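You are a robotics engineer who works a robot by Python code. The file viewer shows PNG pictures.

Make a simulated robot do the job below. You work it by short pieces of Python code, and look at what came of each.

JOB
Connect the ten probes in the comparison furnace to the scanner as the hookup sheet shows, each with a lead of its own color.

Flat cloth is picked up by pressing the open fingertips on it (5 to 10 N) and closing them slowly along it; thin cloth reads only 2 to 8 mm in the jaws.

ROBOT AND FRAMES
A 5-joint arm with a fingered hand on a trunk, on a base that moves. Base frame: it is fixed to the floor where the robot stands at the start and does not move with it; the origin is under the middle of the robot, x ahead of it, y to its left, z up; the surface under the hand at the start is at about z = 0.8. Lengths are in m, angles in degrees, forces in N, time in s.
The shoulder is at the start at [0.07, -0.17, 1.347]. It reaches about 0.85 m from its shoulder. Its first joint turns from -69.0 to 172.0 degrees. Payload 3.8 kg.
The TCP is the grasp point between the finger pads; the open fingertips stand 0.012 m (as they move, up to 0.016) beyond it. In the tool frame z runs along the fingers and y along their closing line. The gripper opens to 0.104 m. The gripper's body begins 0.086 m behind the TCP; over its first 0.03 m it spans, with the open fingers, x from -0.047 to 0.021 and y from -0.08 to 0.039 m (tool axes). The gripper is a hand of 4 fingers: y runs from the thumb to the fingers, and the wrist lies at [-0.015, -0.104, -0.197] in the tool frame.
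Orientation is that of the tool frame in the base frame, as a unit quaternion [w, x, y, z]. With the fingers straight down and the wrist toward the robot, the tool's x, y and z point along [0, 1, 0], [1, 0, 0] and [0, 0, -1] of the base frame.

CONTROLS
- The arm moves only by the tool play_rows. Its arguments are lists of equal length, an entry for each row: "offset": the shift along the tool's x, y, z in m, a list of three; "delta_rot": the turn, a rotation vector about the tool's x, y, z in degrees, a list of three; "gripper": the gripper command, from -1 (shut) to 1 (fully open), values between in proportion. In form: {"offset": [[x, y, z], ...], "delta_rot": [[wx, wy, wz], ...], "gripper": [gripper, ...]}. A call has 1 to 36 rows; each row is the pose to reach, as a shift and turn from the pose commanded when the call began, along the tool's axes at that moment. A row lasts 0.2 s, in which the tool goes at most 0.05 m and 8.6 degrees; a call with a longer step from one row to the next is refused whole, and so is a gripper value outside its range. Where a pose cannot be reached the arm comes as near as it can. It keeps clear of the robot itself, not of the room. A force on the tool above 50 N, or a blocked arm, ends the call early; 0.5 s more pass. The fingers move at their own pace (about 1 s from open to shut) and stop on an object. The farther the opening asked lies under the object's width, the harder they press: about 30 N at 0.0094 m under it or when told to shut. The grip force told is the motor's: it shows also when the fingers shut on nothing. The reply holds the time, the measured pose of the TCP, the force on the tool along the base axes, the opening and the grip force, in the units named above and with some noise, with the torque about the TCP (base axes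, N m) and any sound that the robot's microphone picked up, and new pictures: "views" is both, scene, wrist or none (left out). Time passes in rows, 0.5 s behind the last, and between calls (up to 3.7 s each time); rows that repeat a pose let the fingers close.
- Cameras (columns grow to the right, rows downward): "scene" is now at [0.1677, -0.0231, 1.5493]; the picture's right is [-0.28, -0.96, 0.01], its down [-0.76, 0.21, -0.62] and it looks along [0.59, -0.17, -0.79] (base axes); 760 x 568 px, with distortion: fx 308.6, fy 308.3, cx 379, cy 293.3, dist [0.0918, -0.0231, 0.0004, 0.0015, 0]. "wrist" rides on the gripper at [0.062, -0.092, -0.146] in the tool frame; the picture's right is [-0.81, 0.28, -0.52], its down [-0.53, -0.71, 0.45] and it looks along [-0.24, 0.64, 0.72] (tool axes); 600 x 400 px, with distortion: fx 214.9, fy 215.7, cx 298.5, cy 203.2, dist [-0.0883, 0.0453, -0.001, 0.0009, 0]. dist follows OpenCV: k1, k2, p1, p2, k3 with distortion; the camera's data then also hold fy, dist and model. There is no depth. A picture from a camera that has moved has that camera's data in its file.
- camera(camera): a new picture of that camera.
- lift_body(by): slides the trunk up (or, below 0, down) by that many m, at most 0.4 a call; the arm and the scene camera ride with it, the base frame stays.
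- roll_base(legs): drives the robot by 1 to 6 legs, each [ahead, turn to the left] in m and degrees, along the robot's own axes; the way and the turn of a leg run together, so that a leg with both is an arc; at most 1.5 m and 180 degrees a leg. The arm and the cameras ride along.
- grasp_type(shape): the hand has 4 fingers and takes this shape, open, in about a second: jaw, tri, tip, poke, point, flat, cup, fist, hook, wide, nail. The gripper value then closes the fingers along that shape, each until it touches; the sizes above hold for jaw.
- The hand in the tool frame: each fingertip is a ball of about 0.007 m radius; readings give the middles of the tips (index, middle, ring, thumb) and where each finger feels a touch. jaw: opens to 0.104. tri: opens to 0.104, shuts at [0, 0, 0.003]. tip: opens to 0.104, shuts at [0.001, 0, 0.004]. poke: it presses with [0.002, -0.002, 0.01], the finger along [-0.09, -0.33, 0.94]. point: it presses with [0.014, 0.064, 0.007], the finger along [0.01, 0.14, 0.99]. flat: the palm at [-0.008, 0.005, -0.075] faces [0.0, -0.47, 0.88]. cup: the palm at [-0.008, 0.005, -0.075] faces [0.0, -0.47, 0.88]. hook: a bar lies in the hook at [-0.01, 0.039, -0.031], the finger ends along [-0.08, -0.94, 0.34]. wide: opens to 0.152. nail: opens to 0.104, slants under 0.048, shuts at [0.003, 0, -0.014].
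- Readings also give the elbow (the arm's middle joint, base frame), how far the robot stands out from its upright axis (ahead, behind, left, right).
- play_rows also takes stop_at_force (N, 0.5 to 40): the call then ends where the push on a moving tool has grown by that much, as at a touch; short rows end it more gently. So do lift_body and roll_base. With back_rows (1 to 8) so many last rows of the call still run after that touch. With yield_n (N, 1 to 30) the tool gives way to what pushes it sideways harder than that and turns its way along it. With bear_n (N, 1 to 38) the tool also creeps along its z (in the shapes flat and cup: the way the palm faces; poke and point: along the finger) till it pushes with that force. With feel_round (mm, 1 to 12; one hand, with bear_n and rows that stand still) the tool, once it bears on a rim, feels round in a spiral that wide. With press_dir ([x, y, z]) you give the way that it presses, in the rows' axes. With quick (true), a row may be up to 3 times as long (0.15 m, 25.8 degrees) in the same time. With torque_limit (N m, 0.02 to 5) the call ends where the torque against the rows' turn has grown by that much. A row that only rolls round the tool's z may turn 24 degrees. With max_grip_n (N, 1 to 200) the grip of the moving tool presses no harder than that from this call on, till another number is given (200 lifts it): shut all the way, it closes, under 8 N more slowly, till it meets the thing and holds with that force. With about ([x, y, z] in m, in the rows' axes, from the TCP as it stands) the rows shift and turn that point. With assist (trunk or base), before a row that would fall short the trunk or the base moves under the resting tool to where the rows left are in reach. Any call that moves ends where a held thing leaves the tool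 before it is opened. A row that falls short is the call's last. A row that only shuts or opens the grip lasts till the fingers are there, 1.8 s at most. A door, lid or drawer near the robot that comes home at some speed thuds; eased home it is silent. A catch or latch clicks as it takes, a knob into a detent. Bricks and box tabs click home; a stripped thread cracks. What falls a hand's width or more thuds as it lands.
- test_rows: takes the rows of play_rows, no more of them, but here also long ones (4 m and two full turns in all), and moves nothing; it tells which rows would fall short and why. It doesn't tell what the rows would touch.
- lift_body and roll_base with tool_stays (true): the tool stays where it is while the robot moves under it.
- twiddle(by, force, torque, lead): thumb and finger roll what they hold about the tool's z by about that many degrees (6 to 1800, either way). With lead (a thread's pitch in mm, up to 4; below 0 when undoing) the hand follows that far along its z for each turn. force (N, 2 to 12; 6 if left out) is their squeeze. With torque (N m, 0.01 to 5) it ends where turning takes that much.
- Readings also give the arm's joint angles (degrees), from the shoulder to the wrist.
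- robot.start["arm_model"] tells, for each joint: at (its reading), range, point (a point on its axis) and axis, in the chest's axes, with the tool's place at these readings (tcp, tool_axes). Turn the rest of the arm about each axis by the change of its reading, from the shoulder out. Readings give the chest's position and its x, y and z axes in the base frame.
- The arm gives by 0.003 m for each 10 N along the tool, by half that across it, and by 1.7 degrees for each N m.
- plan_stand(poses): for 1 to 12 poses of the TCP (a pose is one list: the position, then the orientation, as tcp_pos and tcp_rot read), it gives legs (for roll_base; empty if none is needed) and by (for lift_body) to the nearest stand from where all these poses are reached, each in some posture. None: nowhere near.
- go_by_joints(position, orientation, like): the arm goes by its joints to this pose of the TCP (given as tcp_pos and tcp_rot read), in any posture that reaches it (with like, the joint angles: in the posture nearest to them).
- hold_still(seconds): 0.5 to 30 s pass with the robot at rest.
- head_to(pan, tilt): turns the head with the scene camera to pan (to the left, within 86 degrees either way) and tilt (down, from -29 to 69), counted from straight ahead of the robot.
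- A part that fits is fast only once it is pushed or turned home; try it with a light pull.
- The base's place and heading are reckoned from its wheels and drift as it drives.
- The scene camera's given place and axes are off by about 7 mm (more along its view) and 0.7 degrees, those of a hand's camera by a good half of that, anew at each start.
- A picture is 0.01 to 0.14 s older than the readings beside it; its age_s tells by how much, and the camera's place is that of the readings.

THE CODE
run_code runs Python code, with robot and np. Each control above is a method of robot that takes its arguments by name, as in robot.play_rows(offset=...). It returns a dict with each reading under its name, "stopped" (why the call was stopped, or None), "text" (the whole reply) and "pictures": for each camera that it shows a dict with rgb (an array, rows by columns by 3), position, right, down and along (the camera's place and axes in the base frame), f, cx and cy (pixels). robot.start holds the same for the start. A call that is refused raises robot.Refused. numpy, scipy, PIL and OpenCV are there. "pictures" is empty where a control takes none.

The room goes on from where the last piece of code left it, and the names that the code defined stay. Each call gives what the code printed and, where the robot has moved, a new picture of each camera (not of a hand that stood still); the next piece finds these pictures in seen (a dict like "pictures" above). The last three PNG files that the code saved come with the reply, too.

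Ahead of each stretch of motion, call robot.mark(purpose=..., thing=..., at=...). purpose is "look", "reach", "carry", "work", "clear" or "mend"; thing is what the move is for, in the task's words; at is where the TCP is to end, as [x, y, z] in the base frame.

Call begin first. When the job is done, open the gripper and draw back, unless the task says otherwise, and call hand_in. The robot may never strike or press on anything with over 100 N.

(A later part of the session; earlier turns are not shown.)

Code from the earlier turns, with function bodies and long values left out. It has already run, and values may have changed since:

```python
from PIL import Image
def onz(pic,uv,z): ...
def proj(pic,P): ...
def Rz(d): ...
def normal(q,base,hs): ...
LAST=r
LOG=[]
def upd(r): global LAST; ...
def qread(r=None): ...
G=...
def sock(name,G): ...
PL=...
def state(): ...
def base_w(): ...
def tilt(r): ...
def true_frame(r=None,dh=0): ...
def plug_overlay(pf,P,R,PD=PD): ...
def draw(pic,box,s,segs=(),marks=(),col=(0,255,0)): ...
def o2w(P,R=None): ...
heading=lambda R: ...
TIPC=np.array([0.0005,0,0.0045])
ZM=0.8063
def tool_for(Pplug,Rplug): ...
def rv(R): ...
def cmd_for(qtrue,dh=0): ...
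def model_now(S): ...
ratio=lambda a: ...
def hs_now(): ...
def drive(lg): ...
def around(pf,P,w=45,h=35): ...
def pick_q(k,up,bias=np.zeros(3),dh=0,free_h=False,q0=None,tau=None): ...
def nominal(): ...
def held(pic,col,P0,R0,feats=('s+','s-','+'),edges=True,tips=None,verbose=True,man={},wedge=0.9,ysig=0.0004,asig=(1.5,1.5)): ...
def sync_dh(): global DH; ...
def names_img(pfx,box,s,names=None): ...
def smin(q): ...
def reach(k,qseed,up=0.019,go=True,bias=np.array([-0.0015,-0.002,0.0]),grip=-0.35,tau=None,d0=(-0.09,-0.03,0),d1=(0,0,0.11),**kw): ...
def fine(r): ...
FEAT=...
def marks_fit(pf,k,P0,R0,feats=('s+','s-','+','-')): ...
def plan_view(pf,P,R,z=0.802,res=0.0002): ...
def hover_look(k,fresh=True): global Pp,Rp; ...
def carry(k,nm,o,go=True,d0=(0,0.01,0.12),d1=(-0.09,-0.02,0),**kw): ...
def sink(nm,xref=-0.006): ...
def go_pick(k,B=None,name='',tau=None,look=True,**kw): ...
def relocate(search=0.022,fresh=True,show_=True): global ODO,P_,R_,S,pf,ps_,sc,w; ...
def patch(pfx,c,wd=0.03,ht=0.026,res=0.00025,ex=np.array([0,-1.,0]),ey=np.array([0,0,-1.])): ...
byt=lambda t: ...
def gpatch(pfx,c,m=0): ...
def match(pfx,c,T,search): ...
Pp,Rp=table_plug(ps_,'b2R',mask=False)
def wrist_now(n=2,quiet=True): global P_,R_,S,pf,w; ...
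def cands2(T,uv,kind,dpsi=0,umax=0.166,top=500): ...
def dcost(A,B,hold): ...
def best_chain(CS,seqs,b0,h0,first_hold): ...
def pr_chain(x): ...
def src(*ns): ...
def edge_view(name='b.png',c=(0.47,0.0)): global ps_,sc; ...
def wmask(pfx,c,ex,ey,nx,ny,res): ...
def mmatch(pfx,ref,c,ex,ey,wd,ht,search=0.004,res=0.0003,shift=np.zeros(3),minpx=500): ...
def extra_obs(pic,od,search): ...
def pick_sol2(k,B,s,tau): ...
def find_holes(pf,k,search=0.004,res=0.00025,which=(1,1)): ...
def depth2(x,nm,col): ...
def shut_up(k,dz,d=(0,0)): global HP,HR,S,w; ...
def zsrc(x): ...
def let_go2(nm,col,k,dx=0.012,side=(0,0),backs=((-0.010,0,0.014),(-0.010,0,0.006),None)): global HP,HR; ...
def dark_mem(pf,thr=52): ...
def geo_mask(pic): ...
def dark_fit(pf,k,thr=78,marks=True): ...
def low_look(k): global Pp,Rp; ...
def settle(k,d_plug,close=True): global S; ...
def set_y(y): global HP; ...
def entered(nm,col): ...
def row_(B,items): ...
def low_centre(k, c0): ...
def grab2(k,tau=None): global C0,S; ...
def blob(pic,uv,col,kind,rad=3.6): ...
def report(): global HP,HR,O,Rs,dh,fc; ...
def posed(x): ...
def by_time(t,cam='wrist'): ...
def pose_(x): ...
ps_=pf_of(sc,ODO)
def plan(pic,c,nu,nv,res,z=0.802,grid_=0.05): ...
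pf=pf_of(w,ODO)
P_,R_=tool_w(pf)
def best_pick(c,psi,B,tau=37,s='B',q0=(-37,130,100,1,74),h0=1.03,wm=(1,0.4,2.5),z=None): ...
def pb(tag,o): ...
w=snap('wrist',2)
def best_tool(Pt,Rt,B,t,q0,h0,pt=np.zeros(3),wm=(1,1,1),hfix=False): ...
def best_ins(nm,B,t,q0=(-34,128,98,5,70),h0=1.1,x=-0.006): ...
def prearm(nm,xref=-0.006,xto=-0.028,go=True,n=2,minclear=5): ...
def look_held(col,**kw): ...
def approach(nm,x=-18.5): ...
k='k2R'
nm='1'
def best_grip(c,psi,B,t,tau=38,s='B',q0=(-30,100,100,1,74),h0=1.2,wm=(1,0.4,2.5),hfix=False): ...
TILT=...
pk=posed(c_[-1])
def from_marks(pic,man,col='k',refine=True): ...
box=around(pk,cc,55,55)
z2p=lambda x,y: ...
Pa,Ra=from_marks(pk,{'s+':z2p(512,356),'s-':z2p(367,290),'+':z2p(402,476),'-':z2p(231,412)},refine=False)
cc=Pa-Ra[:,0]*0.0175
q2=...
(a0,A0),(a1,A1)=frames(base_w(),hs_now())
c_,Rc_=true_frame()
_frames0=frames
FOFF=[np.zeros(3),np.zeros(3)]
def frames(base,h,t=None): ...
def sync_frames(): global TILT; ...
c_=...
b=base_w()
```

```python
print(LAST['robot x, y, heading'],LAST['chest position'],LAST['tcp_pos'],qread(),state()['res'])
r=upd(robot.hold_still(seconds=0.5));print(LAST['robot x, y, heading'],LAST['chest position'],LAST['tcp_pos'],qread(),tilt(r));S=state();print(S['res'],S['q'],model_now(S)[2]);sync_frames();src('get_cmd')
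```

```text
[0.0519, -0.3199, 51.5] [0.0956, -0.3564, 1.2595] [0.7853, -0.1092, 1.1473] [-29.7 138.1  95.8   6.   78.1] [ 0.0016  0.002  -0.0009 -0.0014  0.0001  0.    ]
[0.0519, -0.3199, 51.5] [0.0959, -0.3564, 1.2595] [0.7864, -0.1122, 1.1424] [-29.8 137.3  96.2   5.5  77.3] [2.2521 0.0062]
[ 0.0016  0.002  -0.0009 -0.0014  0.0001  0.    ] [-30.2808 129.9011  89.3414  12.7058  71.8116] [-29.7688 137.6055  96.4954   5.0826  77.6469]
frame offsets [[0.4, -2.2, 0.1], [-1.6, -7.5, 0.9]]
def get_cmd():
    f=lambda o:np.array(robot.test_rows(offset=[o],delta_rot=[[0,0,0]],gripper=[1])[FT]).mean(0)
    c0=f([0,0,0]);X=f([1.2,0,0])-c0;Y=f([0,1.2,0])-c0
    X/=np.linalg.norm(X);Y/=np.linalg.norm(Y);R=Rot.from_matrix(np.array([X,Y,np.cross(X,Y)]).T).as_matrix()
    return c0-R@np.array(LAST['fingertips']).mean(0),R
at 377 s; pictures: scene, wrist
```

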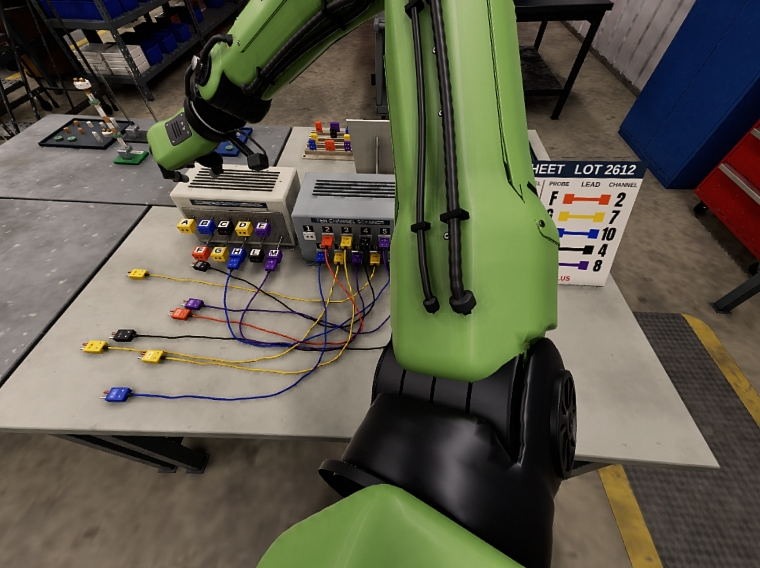

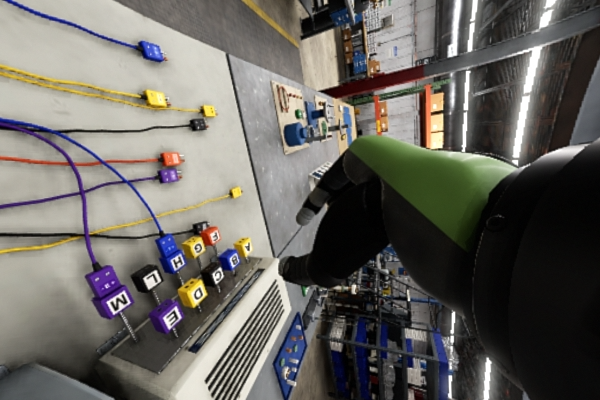

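```python
keepL=LAST;out=[]
for r_ in LOG:
    if 'chest axes' not in r_ or 'joint angles' not in r_: continue
    LAST=r_;sync_dh();e_=cmd_for(qread(r_))[1]*1e3
    if e_>20 or r_['stopped']: out.append((r_['clock'],round(e_,1),qread(r_).round().tolist(),r_['stopped']))
LAST=keepL;sync_dh()
for x in out: print(x)
```

```text
(4.4, np.float64(21.0), [-42.0, 110.0, 112.0, -23.0, 128.0], None)
(6.2, np.float64(24.8), [-39.0, 95.0, 94.0, -7.0, 122.0], 'stopped in row 5: the arm was blocked; the commanded pose is now the measured one')
(14.7, np.float64(40.0), [-28.0, 41.0, 30.0, 45.0, 95.0], None)
(16.2, np.float64(40.2), [-29.0, 41.0, 30.0, 45.0, 95.0], None)
(17.8, np.float64(39.9), [-28.0, 40.0, 31.0, 42.0, 95.0], 'stopped in row 3: the arm was blocked; the commanded pose is now the measured one')
(20.4, np.float64(38.7), [-28.0, 40.0, 32.0, 42.0, 95.0], 'the force on the tool changed by as much as was asked; the commanded pose is now the measured one')
(22.2, np.float64(38.5), [-28.0, 40.0, 32.0, 42.0, 95.0], 'stopped in row 1: the arm was blocked; the commanded pose is now the measured one')
(23.3, np.float64(39.6), [-28.0, 40.0, 32.0, 42.0, 94.0], None)
(25.5, np.float64(24.8), [-26.0, 49.0, 86.0, -28.0, 122.0], None)
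(29.3, np.float64(37.6), [-23.0, 50.0, 81.0, -81.0, 165.0], 'stopped in row 12: the arm was blocked; the commanded pose is now the measured one')
(31.2, np.float64(30.5), [-22.0, 50.0, 81.0, -81.0, 165.0], None)
(32.5, np.float64(31.2), [-20.0, 49.0, 83.0, -81.0, 163.0], 'stopped in row 2: the arm was blocked; the commanded pose is now the measured one')
(33.7, np.float64(33.0), [-19.0, 49.0, 81.0, -80.0, 162.0], 'stopped in row 1: the arm was blocked; the commanded pose is now the measured one')
(36.4, np.float64(30.8), [-18.0, 49.0, 81.0, -80.0, 162.0], None)
(39.0, np.float64(22.1), [-9.0, 52.0, 111.0, -106.0, 145.0], 'stopped in row 8: the arm was blocked; the commanded pose is now the measured one')
(41.3, np.float64(20.1), [-9.0, 52.0, 111.0, -105.0, 145.0], None)
(44.4, np.float64(18.5), [-4.0, 51.0, 106.0, -102.0, 138.0], "stopped in row 6: the force on the tool changed by as much as was asked; the commanded pose now lies on the row's line, as far along as the tool got")
(46.4, np.float64(18.2), [-1.0, 50.0, 103.0, -103.0, 136.0], "stopped in row 6: the force on the tool changed by as much as was asked; the commanded pose now lies on the row's line, as far along as the tool got")
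(68.1, np.float64(20.2), [-5.0, 50.0, 91.0, -100.0, 53.0], None)
(69.0, np.float64(20.7), [-6.0, 50.0, 89.0, -97.0, 55.0], None)
(69.7, np.float64(20.0), [-6.0, 50.0, 89.0, -97.0, 55.0], None)
(110.6, np.float64(20.8), [7.0, 47.0, 70.0, -103.0, 61.0], None)
(111.7, np.float64(21.0), [7.0, 47.0, 70.0, -103.0, 61.0], None)
(260.4, np.float64(20.1), [-43.0, 49.0, 119.0, -110.0, 85.0], None)
(348.0, np.float64(23.0), [-40.0, 140.0, 68.0, 50.0, 92.0], None)
(349.4, np.float64(20.1), [-41.0, 140.0, 68.0, 50.0, 92.0], None)
(355.6, np.float64(22.2), [-41.0, 140.0, 68.0, 50.0, 92.0], None)
(357.3, np.float64(21.6), [-29.0, 123.0, 91.0, 22.0, 61.0], None)
(358.2, np.float64(21.3), [-30.0, 122.0, 96.0, 12.0, 55.0], None)
(361.1, np.float64(22.0), [-30.0, 122.0, 96.0, 12.0, 55.0], None)
at 377 s; pictures: none, as the robot has not moved
```

```python
prev=None
for r_ in LOG:
    if 'chest axes' not in r_: continue
    bx,by,hd=r_['robot x, y, heading']
    if prev is not None and prev==(bx,by,hd): continue
    c_=np.array(r_['chest position']);A=np.array(r_['chest axes']).T;yaw=np.degrees(np.arctan2(A[1,0],A[0,0]));hh=-0.8-r_['trunk travel left (down, up)'][0]+1.3507
    foot=c_-A@np.array([0.0,0,hh]);d_=(0,0) if prev is None else (np.hypot(bx-prev[0],by-prev[1]),hd-prev[2])
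    if abs(d_[0])>0.002 or abs(d_[1])>0.5: print(r_['clock'],'moved %.3f %.0f'%d_,(Rz(yaw).T@(foot-[bx,by,0])*1e3).round(1),round(yaw-hd,2),tilt(r_).round(2))
    prev=(bx,by,hd)
```

```text
14.7 moved 0.303 38 [-1.7 -3.2  1.7] 0.24 [2.24 0.05]
36.4 moved 0.047 -15 [-0.  -0.6  1. ] 0.12 [ 2.19 -0.05]
66.3 moved 0.677 32 [ 1.3 -2.9  1. ] 0.23 [2.24 0.02]
80.5 moved 0.001 -20 [ 2.6 -2.2  2. ] -0.04 [2.22 0.03]
104.4 moved 0.275 43 [-1.9 -1.5  2.1] 0.11 [2.23 0.02]
122.2 moved 0.330 -37 [1.1 1.4 1.5] -0.0 [2.23 0.05]
156.8 moved 0.255 31 [-1.5  1.3  1.1] 0.06 [ 2.26 -0.02]
171.2 moved 0.321 -31 [ 4.3 -5.3  2. ] -0.02 [ 2.23 -0.06]
189.7 moved 0.478 29 [-3.8 -0.3  1.2] 0.34 [2.24 0.02]
208.3 moved 0.329 -33 [-0.7 -1.   2.2] -0.07 [2.19 0.04]
224.8 moved 0.003 66 [ 0.4 -0.9  0.8] -0.13 [2.19 0.02]
239.1 moved 0.346 -52 [0.1 0.3 1.8] -0.07 [2.23 0.02]
256.7 moved 0.378 10 [3.4 1.  0.1] -0.14 [2.24 0.07]
275.3 moved 0.167 -25 [-0.5  5.9  1.3] 0.2 [2.3  0.03]
296.4 moved 0.006 -3 [-0.4 -0.6  2.7] -0.41 [ 2.32 -0.11]
317.1 moved 0.002 13 [-2.5 -1.2  1.2] 0.13 [2.22 0.04]
337.3 moved 0.005 -19 [ 3.6 -3.   2.1] -0.02 [2.22 0.03]
348.0 moved 0.113 -4 [0.1 0.1 0.7] 0.07 [0.24 1.33]
362.9 moved 0.068 3 [-2.5  2.3  2.4] -0.0 [1.48 0.5 ]
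376.2 moved 0.040 24 [-1.2 -7.7  0.8] -0.06 [ 2.24 -0.  ]
at 377 s; pictures: none, as the robot has not moved
```

```python
r=drive([[0.,5.]]);relocate();sync_frames()
for tau in (35,38):
  for fh in (False,True):
    q2,dh2,e2,res=pick_q(k,0.0,q0=np.array([-50,56,126,-104,88.]),free_h=fh,tau=tau);print(tau,q2.round(),round(dh2,4),e2.round(1),'e %.1f'%(cmd_for(q2,dh2)[1]*1e3))
for dth in (0,-3,-6): pb('ins',best_ins(nm,base_w()+[0,0,dth],TILT,q0=(-46,111,98,-21,69),h0=1.24))
```

```text
drove [[0.0, 5.0]] None tilt [2.19 0.05] F [-0.1  0.9  0.5]
loc ['1,A,D,E,F,G,*****', 'A,D,E,G,'] rms 0.06 pe [[-0.2, -0.7, 0.1, -0.0, 0.0, -0.0], [0.2, 0.7, 1.5, 0.2, -0.0, -0.0]] base [ 0.118 -0.294 70.341]
tool [0.7368 0.1462 1.1423] model-seen [ 0.3 -3.2 -5.1] hs 1.256 base off wheels [0.001 0.    0.031]
frame offsets [[0.4, -2.3, 0.1], [-0.8, 0.1, 0.9]]
35 [ -54.   59.  129. -107.   90.] 0 [ 1.4 -4.3  0.1] e 17.2
35 [ -55.   59.  126. -100.   93.] 0.0235 [ 0.  0. -0.] e 17.1
38 [ -53.   58.  128. -108.   87.] 0 [ 0.7 -2.5  0. ] e 17.3
38 [ -53.   58.  126. -104.   89.] 0.0142 [-0. -0. -0.] e 17.3
ins q [-45. 103.  94. -20.  63.] qn [-44.  99.  87. -12.  61.] h 1.262 err [0. 0. 0.] res 0.0 e 16 ratio 0.10
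ins q [-46. 111.  96. -20.  69.] qn [-45. 106.  89. -11.  67.] h 1.236 err [-0.  0. -0.] res 0.0 e 15 ratio 0.17
ins q [-46. 118.  96. -18.  75.] qn [-45. 113.  90. -11.  71.] h 1.211 err [0. 0. 0.] res 0.0 e 15 ratio 0.23
at 378 s; pictures: scene, wrist, b.png
```

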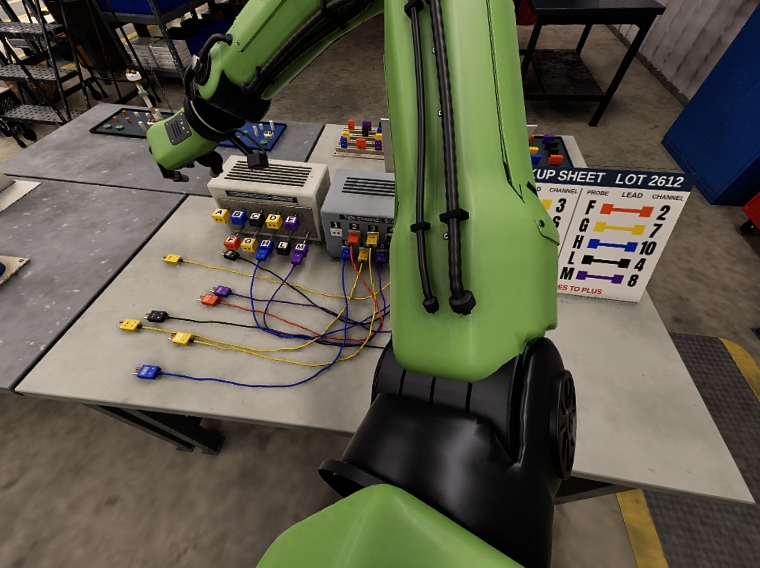

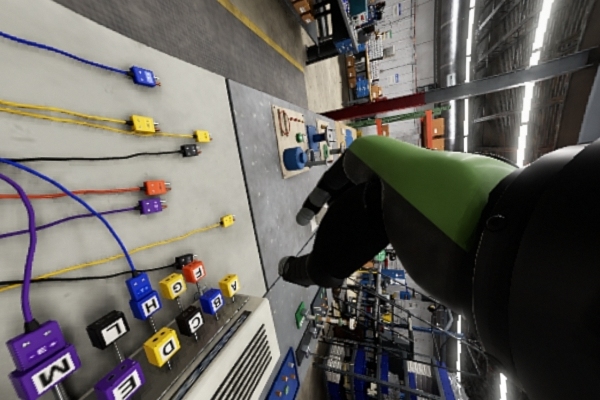

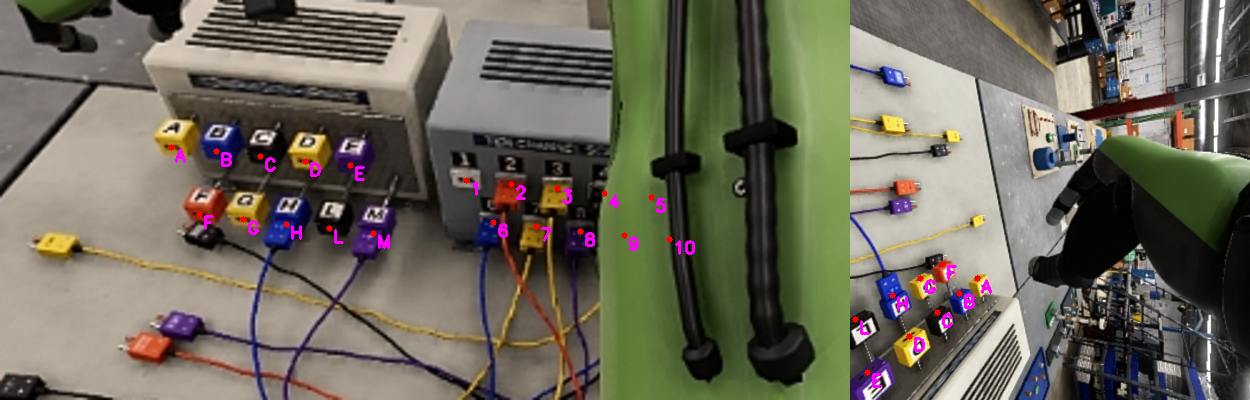

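```python
q2=pick_q(k,0.0,q0=np.array([-50,56,126,-104,88.]))[0]
reach(k,q2,go=False,d0=(-0.03,-0.06,0),d1=(0,0,0.11),sv0=0.06)
```

```text
pick q [ -53.   58.  128. -108.   88.] turn err [ 0.7 -2.4  0. ] e 17
min sv 0.044
[-28. 127.  94.   8.  71.] [0.756 0.149 1.134] psi 29 pitch 4 roll 4 e 6 ratio 0.17
[-25. 121.  99.  -0.  68.] [0.753 0.136 1.133] psi 26 pitch 6 roll 9 e 2 ratio 0.12
[-22. 115. 105.  -8.  65.] [0.749 0.124 1.131] psi 22 pitch 7 roll 14 e 1 ratio 0.09
[-19. 109. 109. -16.  62.] [0.746 0.111 1.128] psi 18 pitch 8 roll 19 e 5 ratio 0.08
[-17. 102. 113. -23.  60.] [0.743 0.098 1.121] psi 13 pitch 8 roll 22 e 9 ratio 0.08
[-16.  96. 117. -31.  57.] [0.741 0.083 1.111] psi 8 pitch 7 roll 26 e 13 ratio 0.10
[-14.  90. 120. -39.  55.] [0.739 0.065 1.096] psi 2 pitch 5 roll 28 e 16 ratio 0.13
[-14.  85. 123. -47.  53.] [0.737 0.046 1.076] psi -3 pitch 3 roll 29 e 18 ratio 0.17
[-14.  79. 126. -54.  51.] [0.733 0.031 1.052] psi -10 pitch -1 roll 30 e 11 ratio 0.25
[-14.  75. 127. -62.  49.] [0.739 0.015 1.046] psi -17 pitch -3 roll 29 e 23 ratio 0.39
[-16.  72. 128. -69.  48.] [ 0.736 -0.012  1.017] psi -23 pitch -5 roll 25 e 19 ratio 0.55
[-17.  70. 129. -76.  47.] [ 0.738 -0.053  0.992] psi -28 pitch -1 roll 17 e 17 ratio 0.51
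[-20.  68. 129. -83.  47.] [ 0.736 -0.091  0.973] psi -33 pitch 0 roll 13 e 20 ratio 0.43
[-23.  68. 130. -88.  47.] [ 0.733 -0.13   0.956] psi -38 pitch 3 roll 9 e 21 ratio 0.37
[-26.  68. 130. -93.  47.] [ 0.729 -0.168  0.942] psi -42 pitch 6 roll 4 e 21 ratio 0.34
[-30.  68. 130. -98.  48.] [ 0.722 -0.205  0.93 ] psi -45 pitch 10 roll 1 e 21 ratio 0.32
[ -34.   68.  130. -101.   49.] [ 0.714 -0.241  0.92 ] psi -48 pitch 13 roll -3 e 20 ratio 0.31
[ -39.   68.  130. -104.   52.] [ 0.703 -0.277  0.909] psi -51 pitch 16 roll -5 e 20 ratio 0.30
[ -44.   68.  130. -106.   55.] [ 0.69  -0.311  0.898] psi -53 pitch 18 roll -7 e 19 ratio 0.30
[ -49.   67.  130. -106.   61.] [ 0.673 -0.343  0.884] psi -57 pitch 18 roll -8 e 19 ratio 0.30
[ -52.   65.  130. -106.   68.] [ 0.657 -0.37   0.869] psi -63 pitch 16 roll -7 e 19 ratio 0.31
[ -53.   63.  128. -106.   74.] [ 0.647 -0.386  0.855] psi -70 pitch 14 roll -4 e 18 ratio 0.32
[ -53.   60.  126. -106.   80.] [ 0.641 -0.394  0.842] psi -77 pitch 10 roll -1 e 18 ratio 0.33
[ -52.   59.  125. -106.   84.] [ 0.638 -0.397  0.833] psi -81 pitch 8 roll 1 e 18 ratio 0.34
[ -52.   58.  124. -106.   85.] [ 0.637 -0.397  0.83 ] psi -83 pitch 7 roll 2 e 18 ratio 0.34
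path rows 25 offset [6, 2, 1, 5, 9, 13, 16, 18, 11, 23, 19, 17, 20, 21, 21, 21, 20, 20, 19, 19, 19, 18, 18, 18, 18] min ratio 0.08 centres [0.0, -0.4, 0.0, -0.0, 0.8, 1.6, 1.6, 1.2] clear [('table', 20, 3, 24), ('plug3', 104, 0, 14), ('plug4', 106, 0, 15)] 
NOT RUN
at 378 s; pictures: scene, wrist
```

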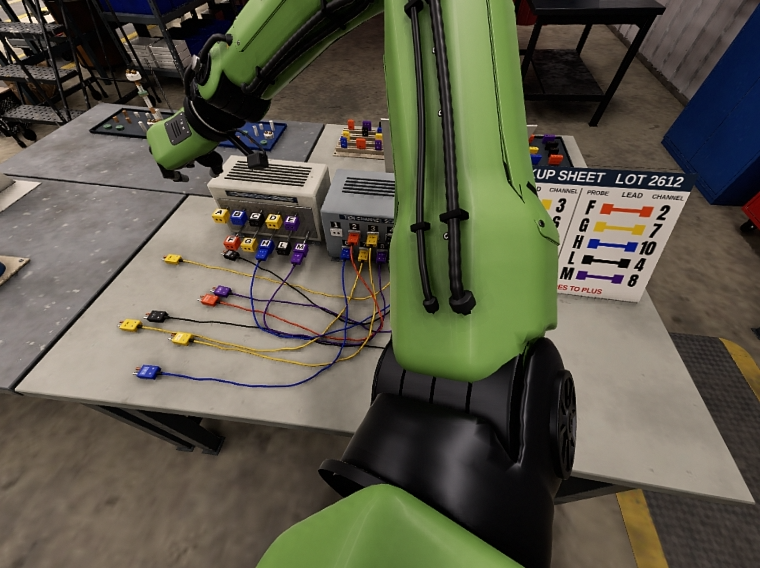

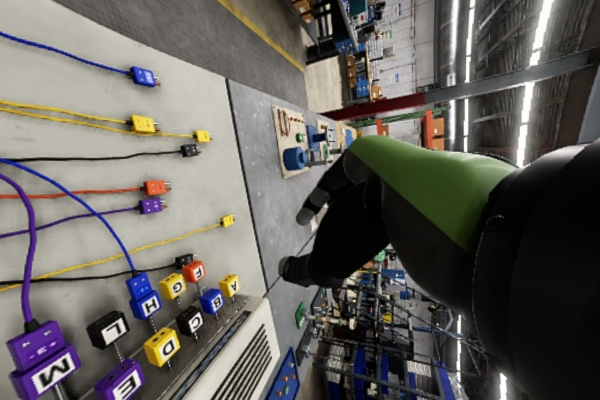

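```python
SL2=ps_;WL2=pf
r=reach(k,q2,go=True,d0=(-0.03,-0.06,0),d1=(0,0,0.11),sv0=0.06)
if fine(r): hover_look(k)
```

```text
pick q [ -53.   58.  128. -108.   88.] turn err [ 0.7 -2.4  0. ] e 17
min sv 0.044
path rows 25 offset [6, 2, 1, 5, 9, 13, 16, 18, 11, 23, 19, 17, 20, 21, 21, 21, 20, 20, 19, 19, 19, 18, 18, 18, 18] min ratio 0.08 centres [0.0, -0.4, 0.0, -0.0, 0.8, 1.6, 1.6, 1.2] clear [('table', 20, 3, 24), ('plug3', 104, 0, 14), ('plug4', 106, 0, 15)] 
t 383.5 F [ 0.  -0.1  0.5] now [ 0.  -0.1  0.5] T [-0.01, 0.0, -0.04] tilt [2.24 0.01] w 0.0358 0.0 [ -52.3   59.4  131.2 -113.8   86.9] []
loc ['*'] rms 0.05 pe [[-0.1, -0.4, 0.6, 0.0, -0.0, -0.0]] base [ 0.117 -0.294 70.329]
model-seen [ 2.1 -2.5 -3. ]
k2R centre [ 0.6235 -0.3626] psi -84.7 moved [-12.9  15.1] sd [0.8 0.5] 0.7 rms 0.37
k2R centre [ 0.6221 -0.3604] psi -83.9 moved [-1.3  2.3] sd [0.7 0.5] 0.7 rms 0.38
marks ['s+', 's-', '+', '-'] moved [-0.9 -2.3 -6. ] rms 0.86 centre [ 0.623  -0.3626] psi -89.9
marks ['s+', 's-', '+', '-'] moved [-0.1 -0.  -0.6] rms 0.83 centre [ 0.6231 -0.3626] psi -90.6
tip centre in plug frame [-5.2  9.5 24.4]
at 383 s; pictures: scene, wrist, a.png
```

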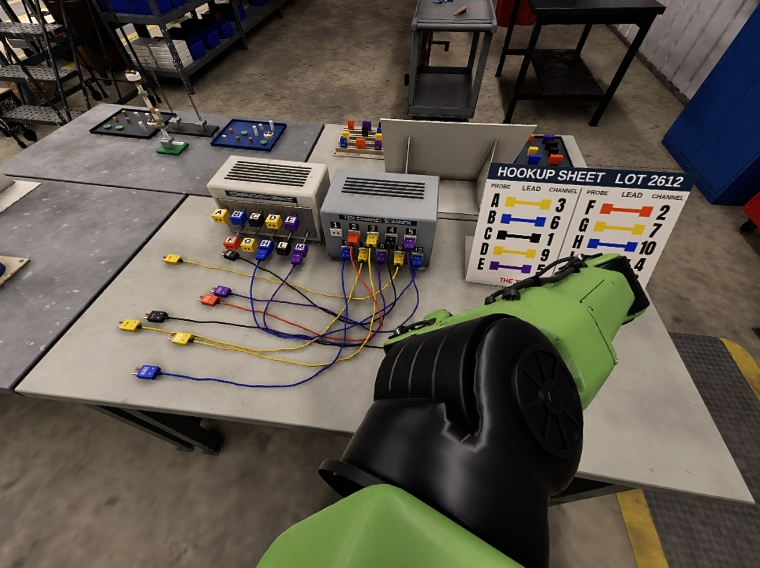

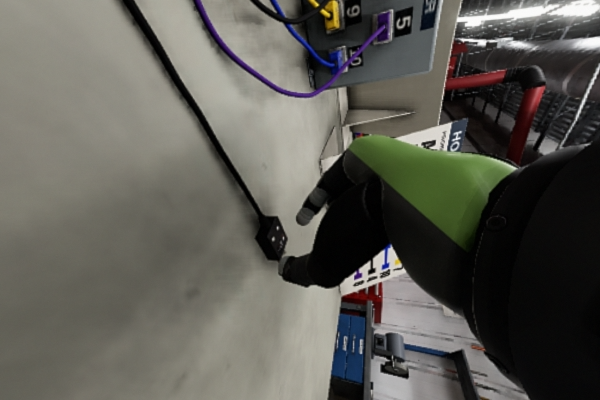

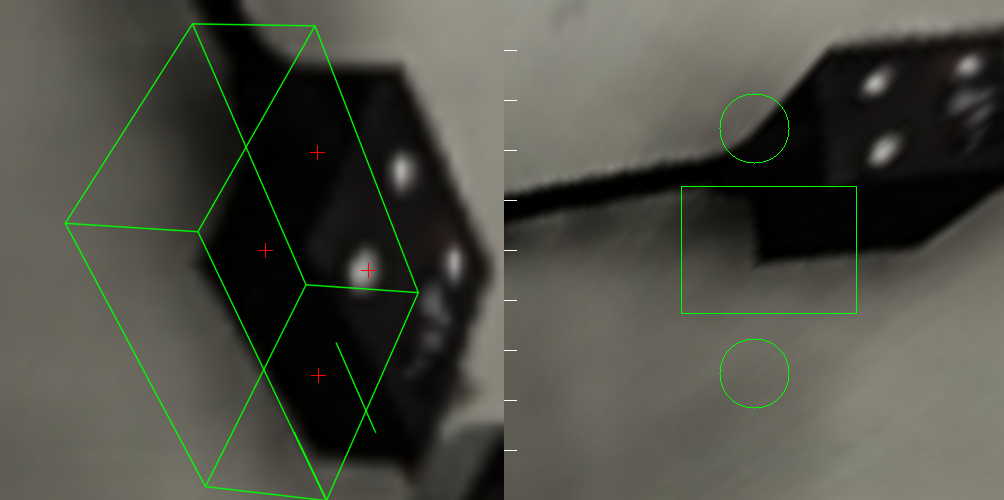

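```python
box=around(pf,Pp-Rp[:,0]*0.0175,28,28);z2p=lambda x,y,s=9:((x+0.5)/s-0.5+box[0],(y+0.5)/s-0.5+box[1])
Pa,Ra=from_marks(pf,{'s+':z2p(401,172),'s-':z2p(364,270),'+':z2p(454,262)},refine=False);cc=Pa-Ra[:,0]*0.0175;PL[k]=(cc[0],cc[1],heading(Ra))
Pb,Rb_=marks_fit(pf,k,Pa,Ra)
Pc,Rc=dark_fit(pf,k,thr=45,marks=False)
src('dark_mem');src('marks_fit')
def show_plug(Pp,Rp,half=28):
    c=Pp-Rp[:,0]*0.0175;box=around(pf,c,half,half);Image.fromarray(np.hstack([draw(w,box,9,plug_overlay(pf,Pp,Rp),[(proj(pf,Pp+np.array(list(FEAT.values()))@Rp.T),(255,0,0))])[:500],plan_view(pf,Pp,Rp)])).save('a.png');print('tip centre in plug frame',(Rp.T@(P_+R_@TIPC-Pp)*1e3).round(1))
Pp=(Pa+Pb+Pc)/3;Rp=Rz((heading(Ra)+heading(Rb_)+heading(Rc))/3);cc=Pp-Rp[:,0]*0.0175;PL[k]=(cc[0],cc[1],heading(Rp));print(PL[k]);show_plug(Pp,Rp)
```

```text
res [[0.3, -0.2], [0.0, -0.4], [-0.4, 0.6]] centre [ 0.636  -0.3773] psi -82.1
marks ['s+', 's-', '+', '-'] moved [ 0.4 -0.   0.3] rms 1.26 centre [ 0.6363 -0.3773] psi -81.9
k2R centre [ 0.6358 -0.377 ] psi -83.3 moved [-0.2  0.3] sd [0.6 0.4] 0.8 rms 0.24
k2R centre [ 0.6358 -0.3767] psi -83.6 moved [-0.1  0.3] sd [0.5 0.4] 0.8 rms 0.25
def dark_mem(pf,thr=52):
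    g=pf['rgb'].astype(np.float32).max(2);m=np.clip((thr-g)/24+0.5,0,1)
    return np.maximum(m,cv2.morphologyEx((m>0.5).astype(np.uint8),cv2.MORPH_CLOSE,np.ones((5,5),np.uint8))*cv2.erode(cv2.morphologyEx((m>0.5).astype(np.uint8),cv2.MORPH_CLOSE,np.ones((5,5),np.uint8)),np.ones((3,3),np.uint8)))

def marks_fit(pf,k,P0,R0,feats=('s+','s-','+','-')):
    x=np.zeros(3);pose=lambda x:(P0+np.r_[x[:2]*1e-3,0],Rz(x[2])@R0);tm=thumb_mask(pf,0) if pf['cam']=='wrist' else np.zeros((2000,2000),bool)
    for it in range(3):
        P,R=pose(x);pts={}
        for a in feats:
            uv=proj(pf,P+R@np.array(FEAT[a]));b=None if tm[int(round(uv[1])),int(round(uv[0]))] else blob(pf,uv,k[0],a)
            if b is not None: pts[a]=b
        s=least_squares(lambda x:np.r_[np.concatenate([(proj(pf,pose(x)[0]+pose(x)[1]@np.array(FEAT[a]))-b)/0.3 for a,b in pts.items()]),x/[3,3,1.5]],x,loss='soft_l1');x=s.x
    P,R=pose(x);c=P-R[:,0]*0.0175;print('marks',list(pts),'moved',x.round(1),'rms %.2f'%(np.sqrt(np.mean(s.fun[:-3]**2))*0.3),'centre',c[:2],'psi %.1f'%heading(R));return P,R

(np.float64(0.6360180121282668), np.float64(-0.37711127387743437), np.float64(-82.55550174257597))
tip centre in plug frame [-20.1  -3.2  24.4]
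at 383 s; pictures: a.png
```

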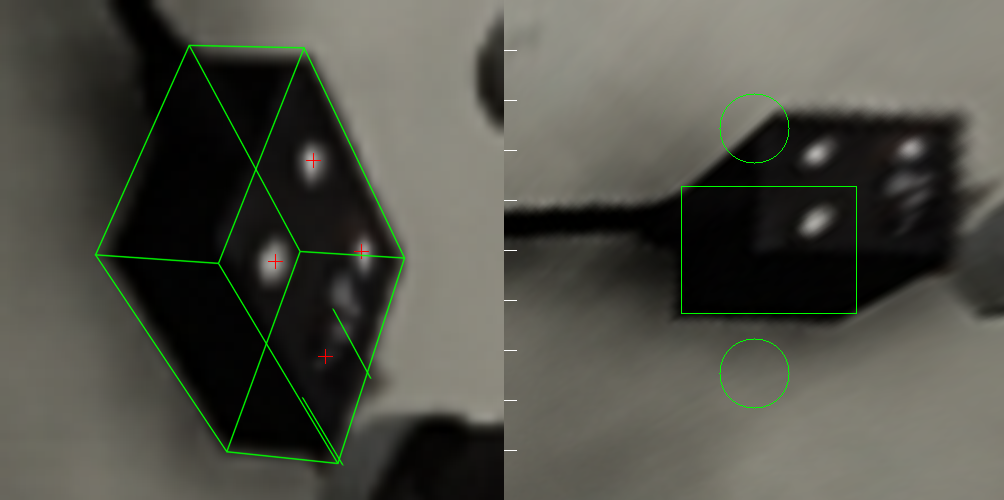

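```python
r=grab2(k);print(P_,zsrc(w))
```

```text
turn err [ 0.6 -2.1  0. ] offset 17 
t 384.3 F [-1.   0.6 -0.5] now [-1.   0.6 -0.5] T [-0.01, 0.01, 0.03] tilt [2.23 0.  ] w 0.0358 0.0 [ -52.8   58.5  128.  -107.8   87.4] []
marks ['s+', 's-', '+'] moved [1.  1.2 0.1] rms 0.13 centre [ 0.637  -0.3759] psi -82.5
marks ['s+', 's-', '+'] moved [0. 0. 0.] rms 0.13 centre [ 0.637  -0.3759] psi -82.4
tips in plug frame [[-20.0, 23.5, 2.9], [-20.5, -25.8, 4.0]] hand turn [ 0.5 -4.6 -0.1]
height disagreement -0.1 tip centre [-19.1  -0.5   2.7] [0.8127 0.8129 0.8125 1.26  ]
None
t 385.8 F [-0.   0.2  0.2] now [-0.3  0.   0.4] T [0.0, -0.01, -0.04] tilt [2.24 0.01] w 0.0189 29.4 [ -52.8   58.5  128.  -107.8   87.7] []
[[0.0012, 0.0157, 0.0036], [-0.0083, -0.0028, -0.0531], [-0.0248, -0.0069, -0.0613], [-0.0002, -0.0169, 0.0017]] [[0.0004, 0.0129, 0.0036], None, None, [-0.0008, -0.0126, 0.0026]]
held: pinch in plug [-21.8  -0.1   1.1] tau 18.0 yaw 1.1 roll 0.2 res {'s+': [0.0, -0.3], 's-': [-0.1, 0.1], '+': [0.0, 0.1]} pin tip [-34.1   0.2  15. ]
[ 0.6361 -0.372   0.8127] [0.8127 0.8129 0.8124 1.26  ]
at 386 s; pictures: scene, wrist, a.png
```

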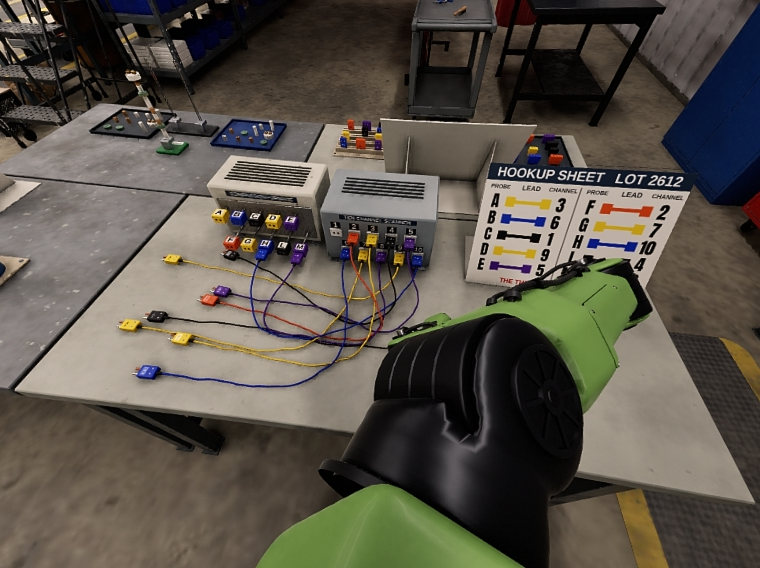

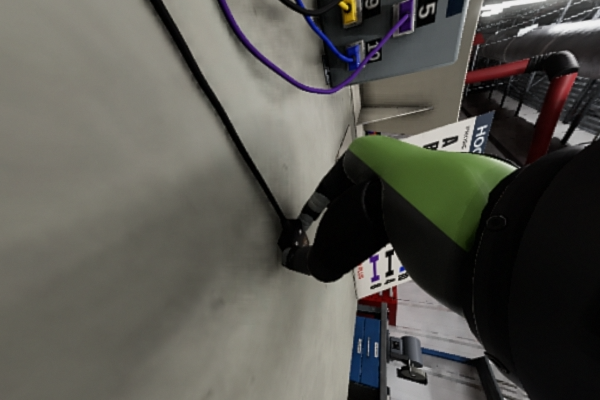

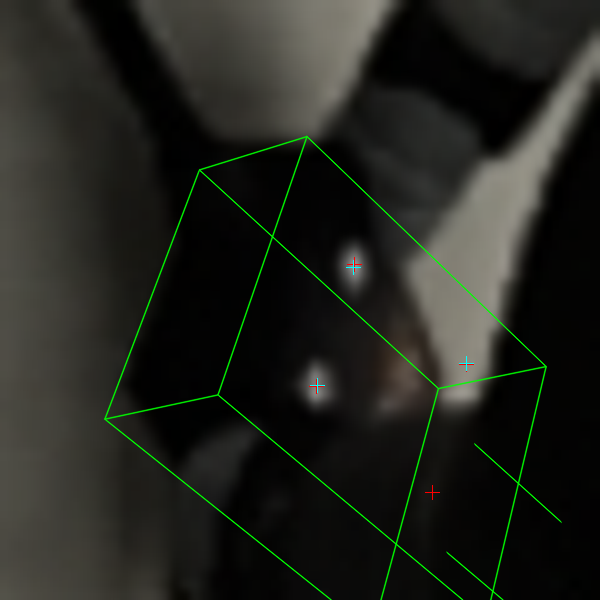

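```python
HP0=R_.T@(Pp-P_);HR0=R_.T@Rp;print('from table: pin tip',((HP0+HR0[:,0]*0.015)*1e3).round(1),'tau',np.degrees(np.arctan2(HR0[2,0],-HR0[2,2])))
Pa,Ra,im1=held(w,'k',HP0,HR0,edges=False,asig=(0.7,0.5),feats=('s+','s-'));Image.fromarray(im1).save('a.png');HP,HR=Pa,Ra
b=base_w();O,Rs=sock(nm,G)
for dth in (0,-2,-4,-6):
    B=b+[0,0,dth];a=best_ins(nm,B,TILT,q0=(-46,111,98,-21,69),h0=1.24);pb('ins %d'%dth,a)
    for x in (-0.028,-0.018,0.008):
        c_=best_tool(*tool_for(O+Rs[:,0]*x,Rs),B,TILT,a['q'],a['h'],HP,hfix=True);print('    x',x,c_['err'].round(1),'res %.1f'%(c_['res']*1e3),c_['q'].round(),'e %.0f'%(c_['ep']*1e3))
```

```text
from table: pin tip [-23.6   0.4  28.6] tau 40.56756718423824
held: pinch in plug [-20.2  -0.1   3.1] tau 41.2 yaw -0.1 roll 0.2 res {'s+': [0.1, -0.1], 's-': [-0.1, 0.1]} pin tip [-23.9  -0.6  28.2]
ins 0 q [-41. 100.  98. -26.  56.] qn [-41.  96.  90. -18.  55.] h 1.251 err [-0.  0.  0.] res 0.0 e 13 ratio 0.11
    x -0.028 [ 0.2 -1.1 -0.6] res 0.1 [-40.  98. 103. -33.  54.] e 9
    x -0.018 [ 0.2 -0.7 -0.4] res 0.1 [-41.  98. 101. -30.  55.] e 11
    x 0.008 [-0.7  1.1  0.2] res 0.2 [-43. 102.  94. -22.  59.] e 16
ins -2 q [-43. 106.  99. -26.  61.] qn [-42. 102.  92. -18.  59.] h 1.232 err [ 0. -0.  0.] res 0.0 e 12 ratio 0.16
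    x -0.028 [ 0.5 -0.9 -0.2] res 0.1 [-41. 104. 104. -32.  59.] e 8
    x -0.018 [ 0.4 -0.5 -0.1] res 0.1 [-42. 105. 102. -29.  60.] e 10
    x 0.008 [-0.7  0.7 -0.1] res 0.1 [-44. 108.  95. -22.  64.] e 15
ins -4 q [-44. 112.  99. -26.  66.] qn [-43. 107.  93. -17.  63.] h 1.215 err [-0.  0.  0.] res 0.0 e 13 ratio 0.21
    x -0.028 [ 0.7 -0.7  0. ] res 0.1 [-42. 110. 105. -31.  64.] e 9
    x -0.018 [ 0.4 -0.4  0. ] res 0.0 [-43. 110. 102. -28.  65.] e 10
    x 0.008 [-0.7  0.5 -0.2] res 0.1 [-45. 113.  96. -22.  68.] e 16
ins -6 q [-44. 117.  99. -25.  70.] qn [-43. 112.  94. -17.  67.] h 1.199 err [-0.  0.  0.] res 0.0 e 13 ratio 0.26
    x -0.028 [ 0.7 -0.6  0.2] res 0.1 [-43. 116. 105. -30.  68.] e 9
    x -0.018 [ 0.4 -0.3  0.1] res 0.0 [-44. 116. 102. -27.  69.] e 11
    x 0.008 [-0.7  0.4 -0.3] res 0.0 [-46. 118.  96. -22.  72.] e 16
at 386 s; pictures: a.png
```

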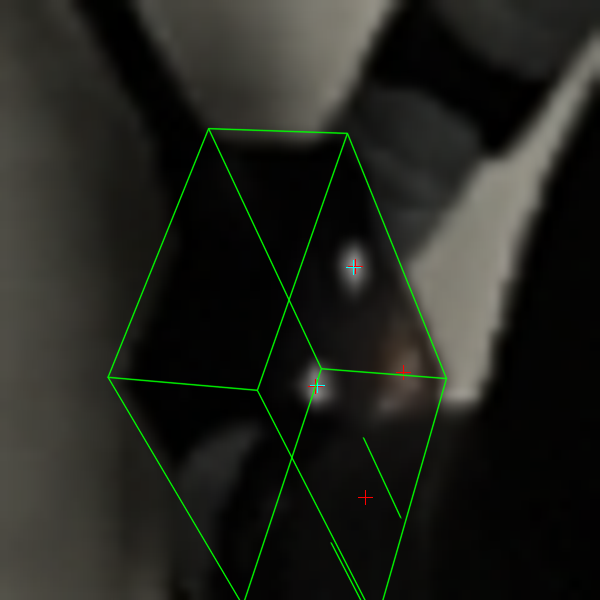

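```python
for r_ in LOG:
    if 'snap' in r_.get('text',''): q=qread(r_);print(r_['clock'],q.round(),'ratio %.2f sv %.3f'%(ratio(dict(n=normal(q,(0,0,0),1.3)[0])),smin(q)),r_['wrist_force'])
for q in ([-41,100,98,-26,56],[-43,106,99,-26,61]): q=np.array(q,float);print(ratio(dict(n=normal(q,(0,0,0),1.3)[0])),smin(q))
S=state();O,Rs=sock(nm,G);a=best_ins(nm,b,TILT,q0=(-46,111,98,-21,69),h0=1.24)
c_=best_tool(*tool_for(O+Rs[:,0]*-0.034+[0,0,0.005],Rs),b,TILT,a['q'],hs_now(),HP,hfix=True);pb('pre',c_)
o=dict(qn=c_['qn'],dh=0,lg=[]);carry(k,nm,o,go=False,d0=(0,0.01,0.10),d1=(-0.09,-0.01,0),sv0=0.06)
```

```text
51.2 [   3.   49.  101. -105.  136.] ratio 0.39 sv 0.182 [-11.3, 1.6, 0.3]
95.9 [-41. 132.  96.  -3.  78.] ratio 0.24 sv 0.187 [-12.4, 7.2, -0.9]
129.1 [-44. 127.  99. -12.  78.] ratio 0.25 sv 0.182 [-9.9, 8.8, -3.0]
148.4 [-43. 116. 101. -15.  65.] ratio 0.15 sv 0.177 [-18.1, 4.8, 2.8]
180.5 [-41. 119. 104. -16.  67.] ratio 0.16 sv 0.178 [-12.4, 9.7, 1.7]
215.6 [-41. 126. 103. -13.  72.] ratio 0.21 sv 0.185 [-14.5, 7.5, 0.6]
249.5 [-38. 102. 110. -32.  54.] ratio 0.13 sv 0.122 [-14.4, 6.8, 0.0]
282.0 [-42. 130. 101. -13.  76.] ratio 0.27 sv 0.181 [-11.7, 9.3, 1.7]
301.7 [-39. 125. 103. -12.  68.] ratio 0.19 sv 0.187 [-11.8, 5.9, -2.0]
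322.5 [-44. 114. 100. -18.  66.] ratio 0.16 sv 0.164 [-13.9, 6.2, 0.9]
368.7 [-34. 137.  90.  10.  77.] ratio 0.26 sv 0.187 [-17.6, 9.6, 1.3]
0.11188044488890557 0.12926973015492557
0.15849899516144605 0.13171870239503822
pre q [-40.  97. 105. -34.  53.] qn [-39.  94.  97. -26.  52.] h 1.256 err [ 0.2 -1.4 -0.8] res 0.2 e 8 ratio 0.13
min sv 0.050
[ -53.   59.  123. -101.   85.] [ 0.642 -0.394  0.815] psi -80 pitch 0 roll 0 e 17 ratio 0.35
[ -55.   64.  127. -101.   82.] [ 0.651 -0.381  0.838] psi -73 pitch 3 roll -1 e 18 ratio 0.33
[ -57.   70.  129. -101.   80.] [ 0.665 -0.359  0.857] psi -65 pitch 5 roll -1 e 17 ratio 0.30
[ -57.   76.  130. -100.   79.] [ 0.683 -0.332  0.873] psi -58 pitch 7 roll -1 e 17 ratio 0.27
[-57.  82. 130. -97.  77.] [ 0.702 -0.302  0.888] psi -51 pitch 9 roll -1 e 16 ratio 0.25
[-57.  88. 130. -94.  75.] [ 0.72  -0.27   0.901] psi -44 pitch 11 roll -1 e 15 ratio 0.23
[-57.  94. 128. -91.  73.] [ 0.737 -0.237  0.913] psi -36 pitch 13 roll -2 e 15 ratio 0.23
[-57.  99. 126. -87.  72.] [ 0.753 -0.203  0.923] psi -29 pitch 15 roll -3 e 15 ratio 0.28
[-57. 105. 123. -81.  69.] [ 0.769 -0.169  0.928] psi -21 pitch 18 roll -5 e 14 ratio 0.37
[-57. 109. 120. -74.  67.] [ 0.783 -0.136  0.927] psi -14 pitch 18 roll -8 e 14 ratio 0.50
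[-56. 109. 116. -66.  64.] [ 0.792 -0.117  0.917] psi -9 pitch 16 roll -10 e 13 ratio 0.60
[-54. 109. 113. -58.  61.] [ 0.8   -0.094  0.911] psi -5 pitch 14 roll -10 e 12 ratio 0.57
[-51. 106. 109. -50.  59.] [ 0.81  -0.078  0.906] psi -4 pitch 10 roll -9 e 10 ratio 0.40
[-47. 103. 105. -42.  57.] [ 0.823 -0.065  0.907] psi -3 pitch 7 roll -7 e 8 ratio 0.24
[-43.  99. 101. -34.  54.] [ 0.837 -0.056  0.91 ] psi -2 pitch 4 roll -4 e 8 ratio 0.14
[-41.  95.  98. -28.  52.] [ 0.847 -0.051  0.91 ] psi -1 pitch 2 roll -1 e 8 ratio 0.10
[-39.  94.  97. -26.  52.] [ 0.851 -0.049  0.91 ] psi -1 pitch 1 roll 0 e 9 ratio 0.09
path rows 17 offset [17, 18, 17, 17, 16, 15, 15, 15, 14, 14, 13, 12, 10, 8, 8, 8, 9] min ratio 0.09 centres [-1.2, -1.2, -0.8, 2.0, 0.4, -0.0] clear [('plug2', 6, 3, 16), ('table', 8, 19, 0), ('scanner', 18, 15, 16)] 
NOT RUN
at 386 s; pictures: scene, wrist
```

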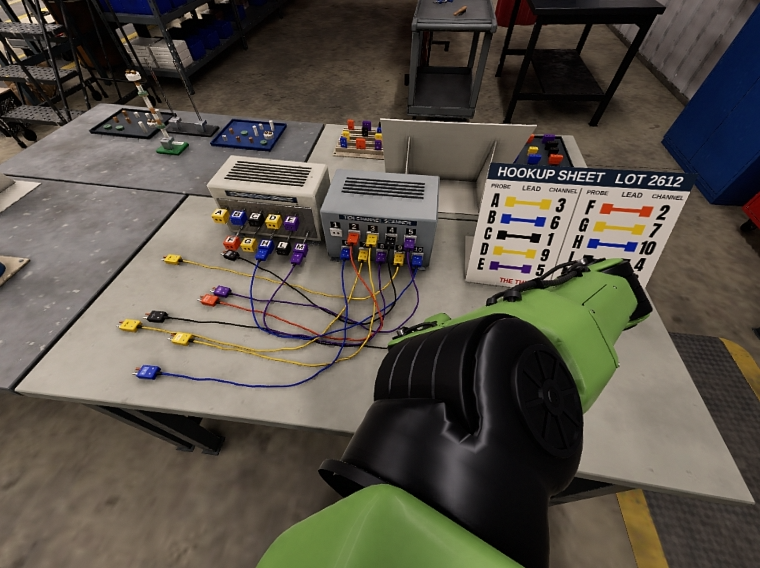

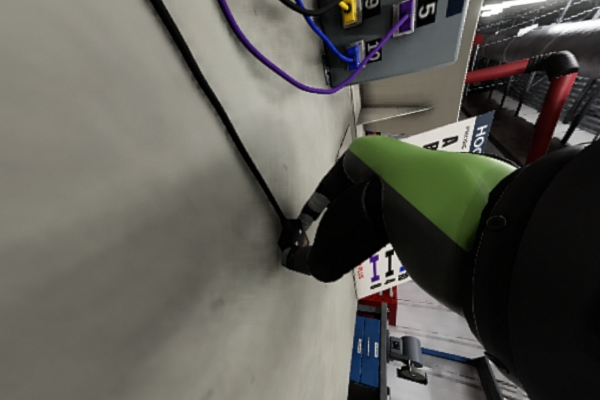

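```python
r=carry(k,nm,o,go=True,d0=(0,0.01,0.10),d1=(-0.09,-0.01,0),sv0=0.06)
def look_k(feats=('s+','s-','+'),**kw):
    Pa,Ra,im1=held(w,'k',HP,HR,edges=False,asig=(0.7,0.5),feats=feats,**kw)
    Image.fromarray(np.hstack([im1,names_img(pf,(200,130,400,330),3)])).save('a.png');O,Rs=sock(nm,G)
    print('face',((P_+R_@HP-O)*1e3).round(1),np.degrees(rv(R_@HR@Rs.T)).round(1),'new pin tips',((P_+R_@(Pa+Ra[:,0]*0.015)-O)*1e3).round(1));return Pa,Ra
if r is not None: Pn,Rn=look_k();print(LAST['fingertips'],LAST.get('touch'))
```

```text
min sv 0.050
path rows 17 offset [17, 18, 17, 17, 16, 15, 15, 15, 14, 14, 13, 12, 10, 8, 8, 8, 9] min ratio 0.09 centres [-1.2, -1.2, -0.8, 2.0, 0.4, -0.0] clear [('plug2', 6, 3, 16), ('table', 8, 19, 0), ('scanner', 18, 15, 16)] 
t 389.9 F [ 0.3 -0.8 -0.4] now [ 0.3 -0.8 -0.4] T [-0.02, 0.0, -0.02] tilt [ 2.25 -0.  ] w 0.0189 30.2 [-39.7  96.8 104.7 -34.6  52.6] []
loc ['A,G,***'] rms 0.06 pe [[0.5, 0.0, 1.0, 0.3, -0.0, -0.1]] base [ 0.118 -0.294 70.296]
held: pinch in plug [-20.3  -0.1   2.7] tau 38.6 yaw -0.3 roll 0.2 res {'s+': [0.2, -0.1], 's-': [-0.2, 0.2], '+': [-0.0, -0.0]} pin tip [-25.4  -0.7  26.8]
face [-32.7  -1.5   5.1] [ 0.5 -1.5 -0.9] new pin tips [-17.6  -2.    7.5]
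[[0.0012, 0.0157, 0.0036], [-0.0088, -0.0015, -0.0592], [-0.0246, -0.0049, -0.0662], [-0.0002, -0.0169, 0.0017]] [[0.0001, 0.0124, 0.0039], None, None, [0.0003, -0.0127, 0.0019]]
at 390 s; pictures: scene, wrist, a.png
```

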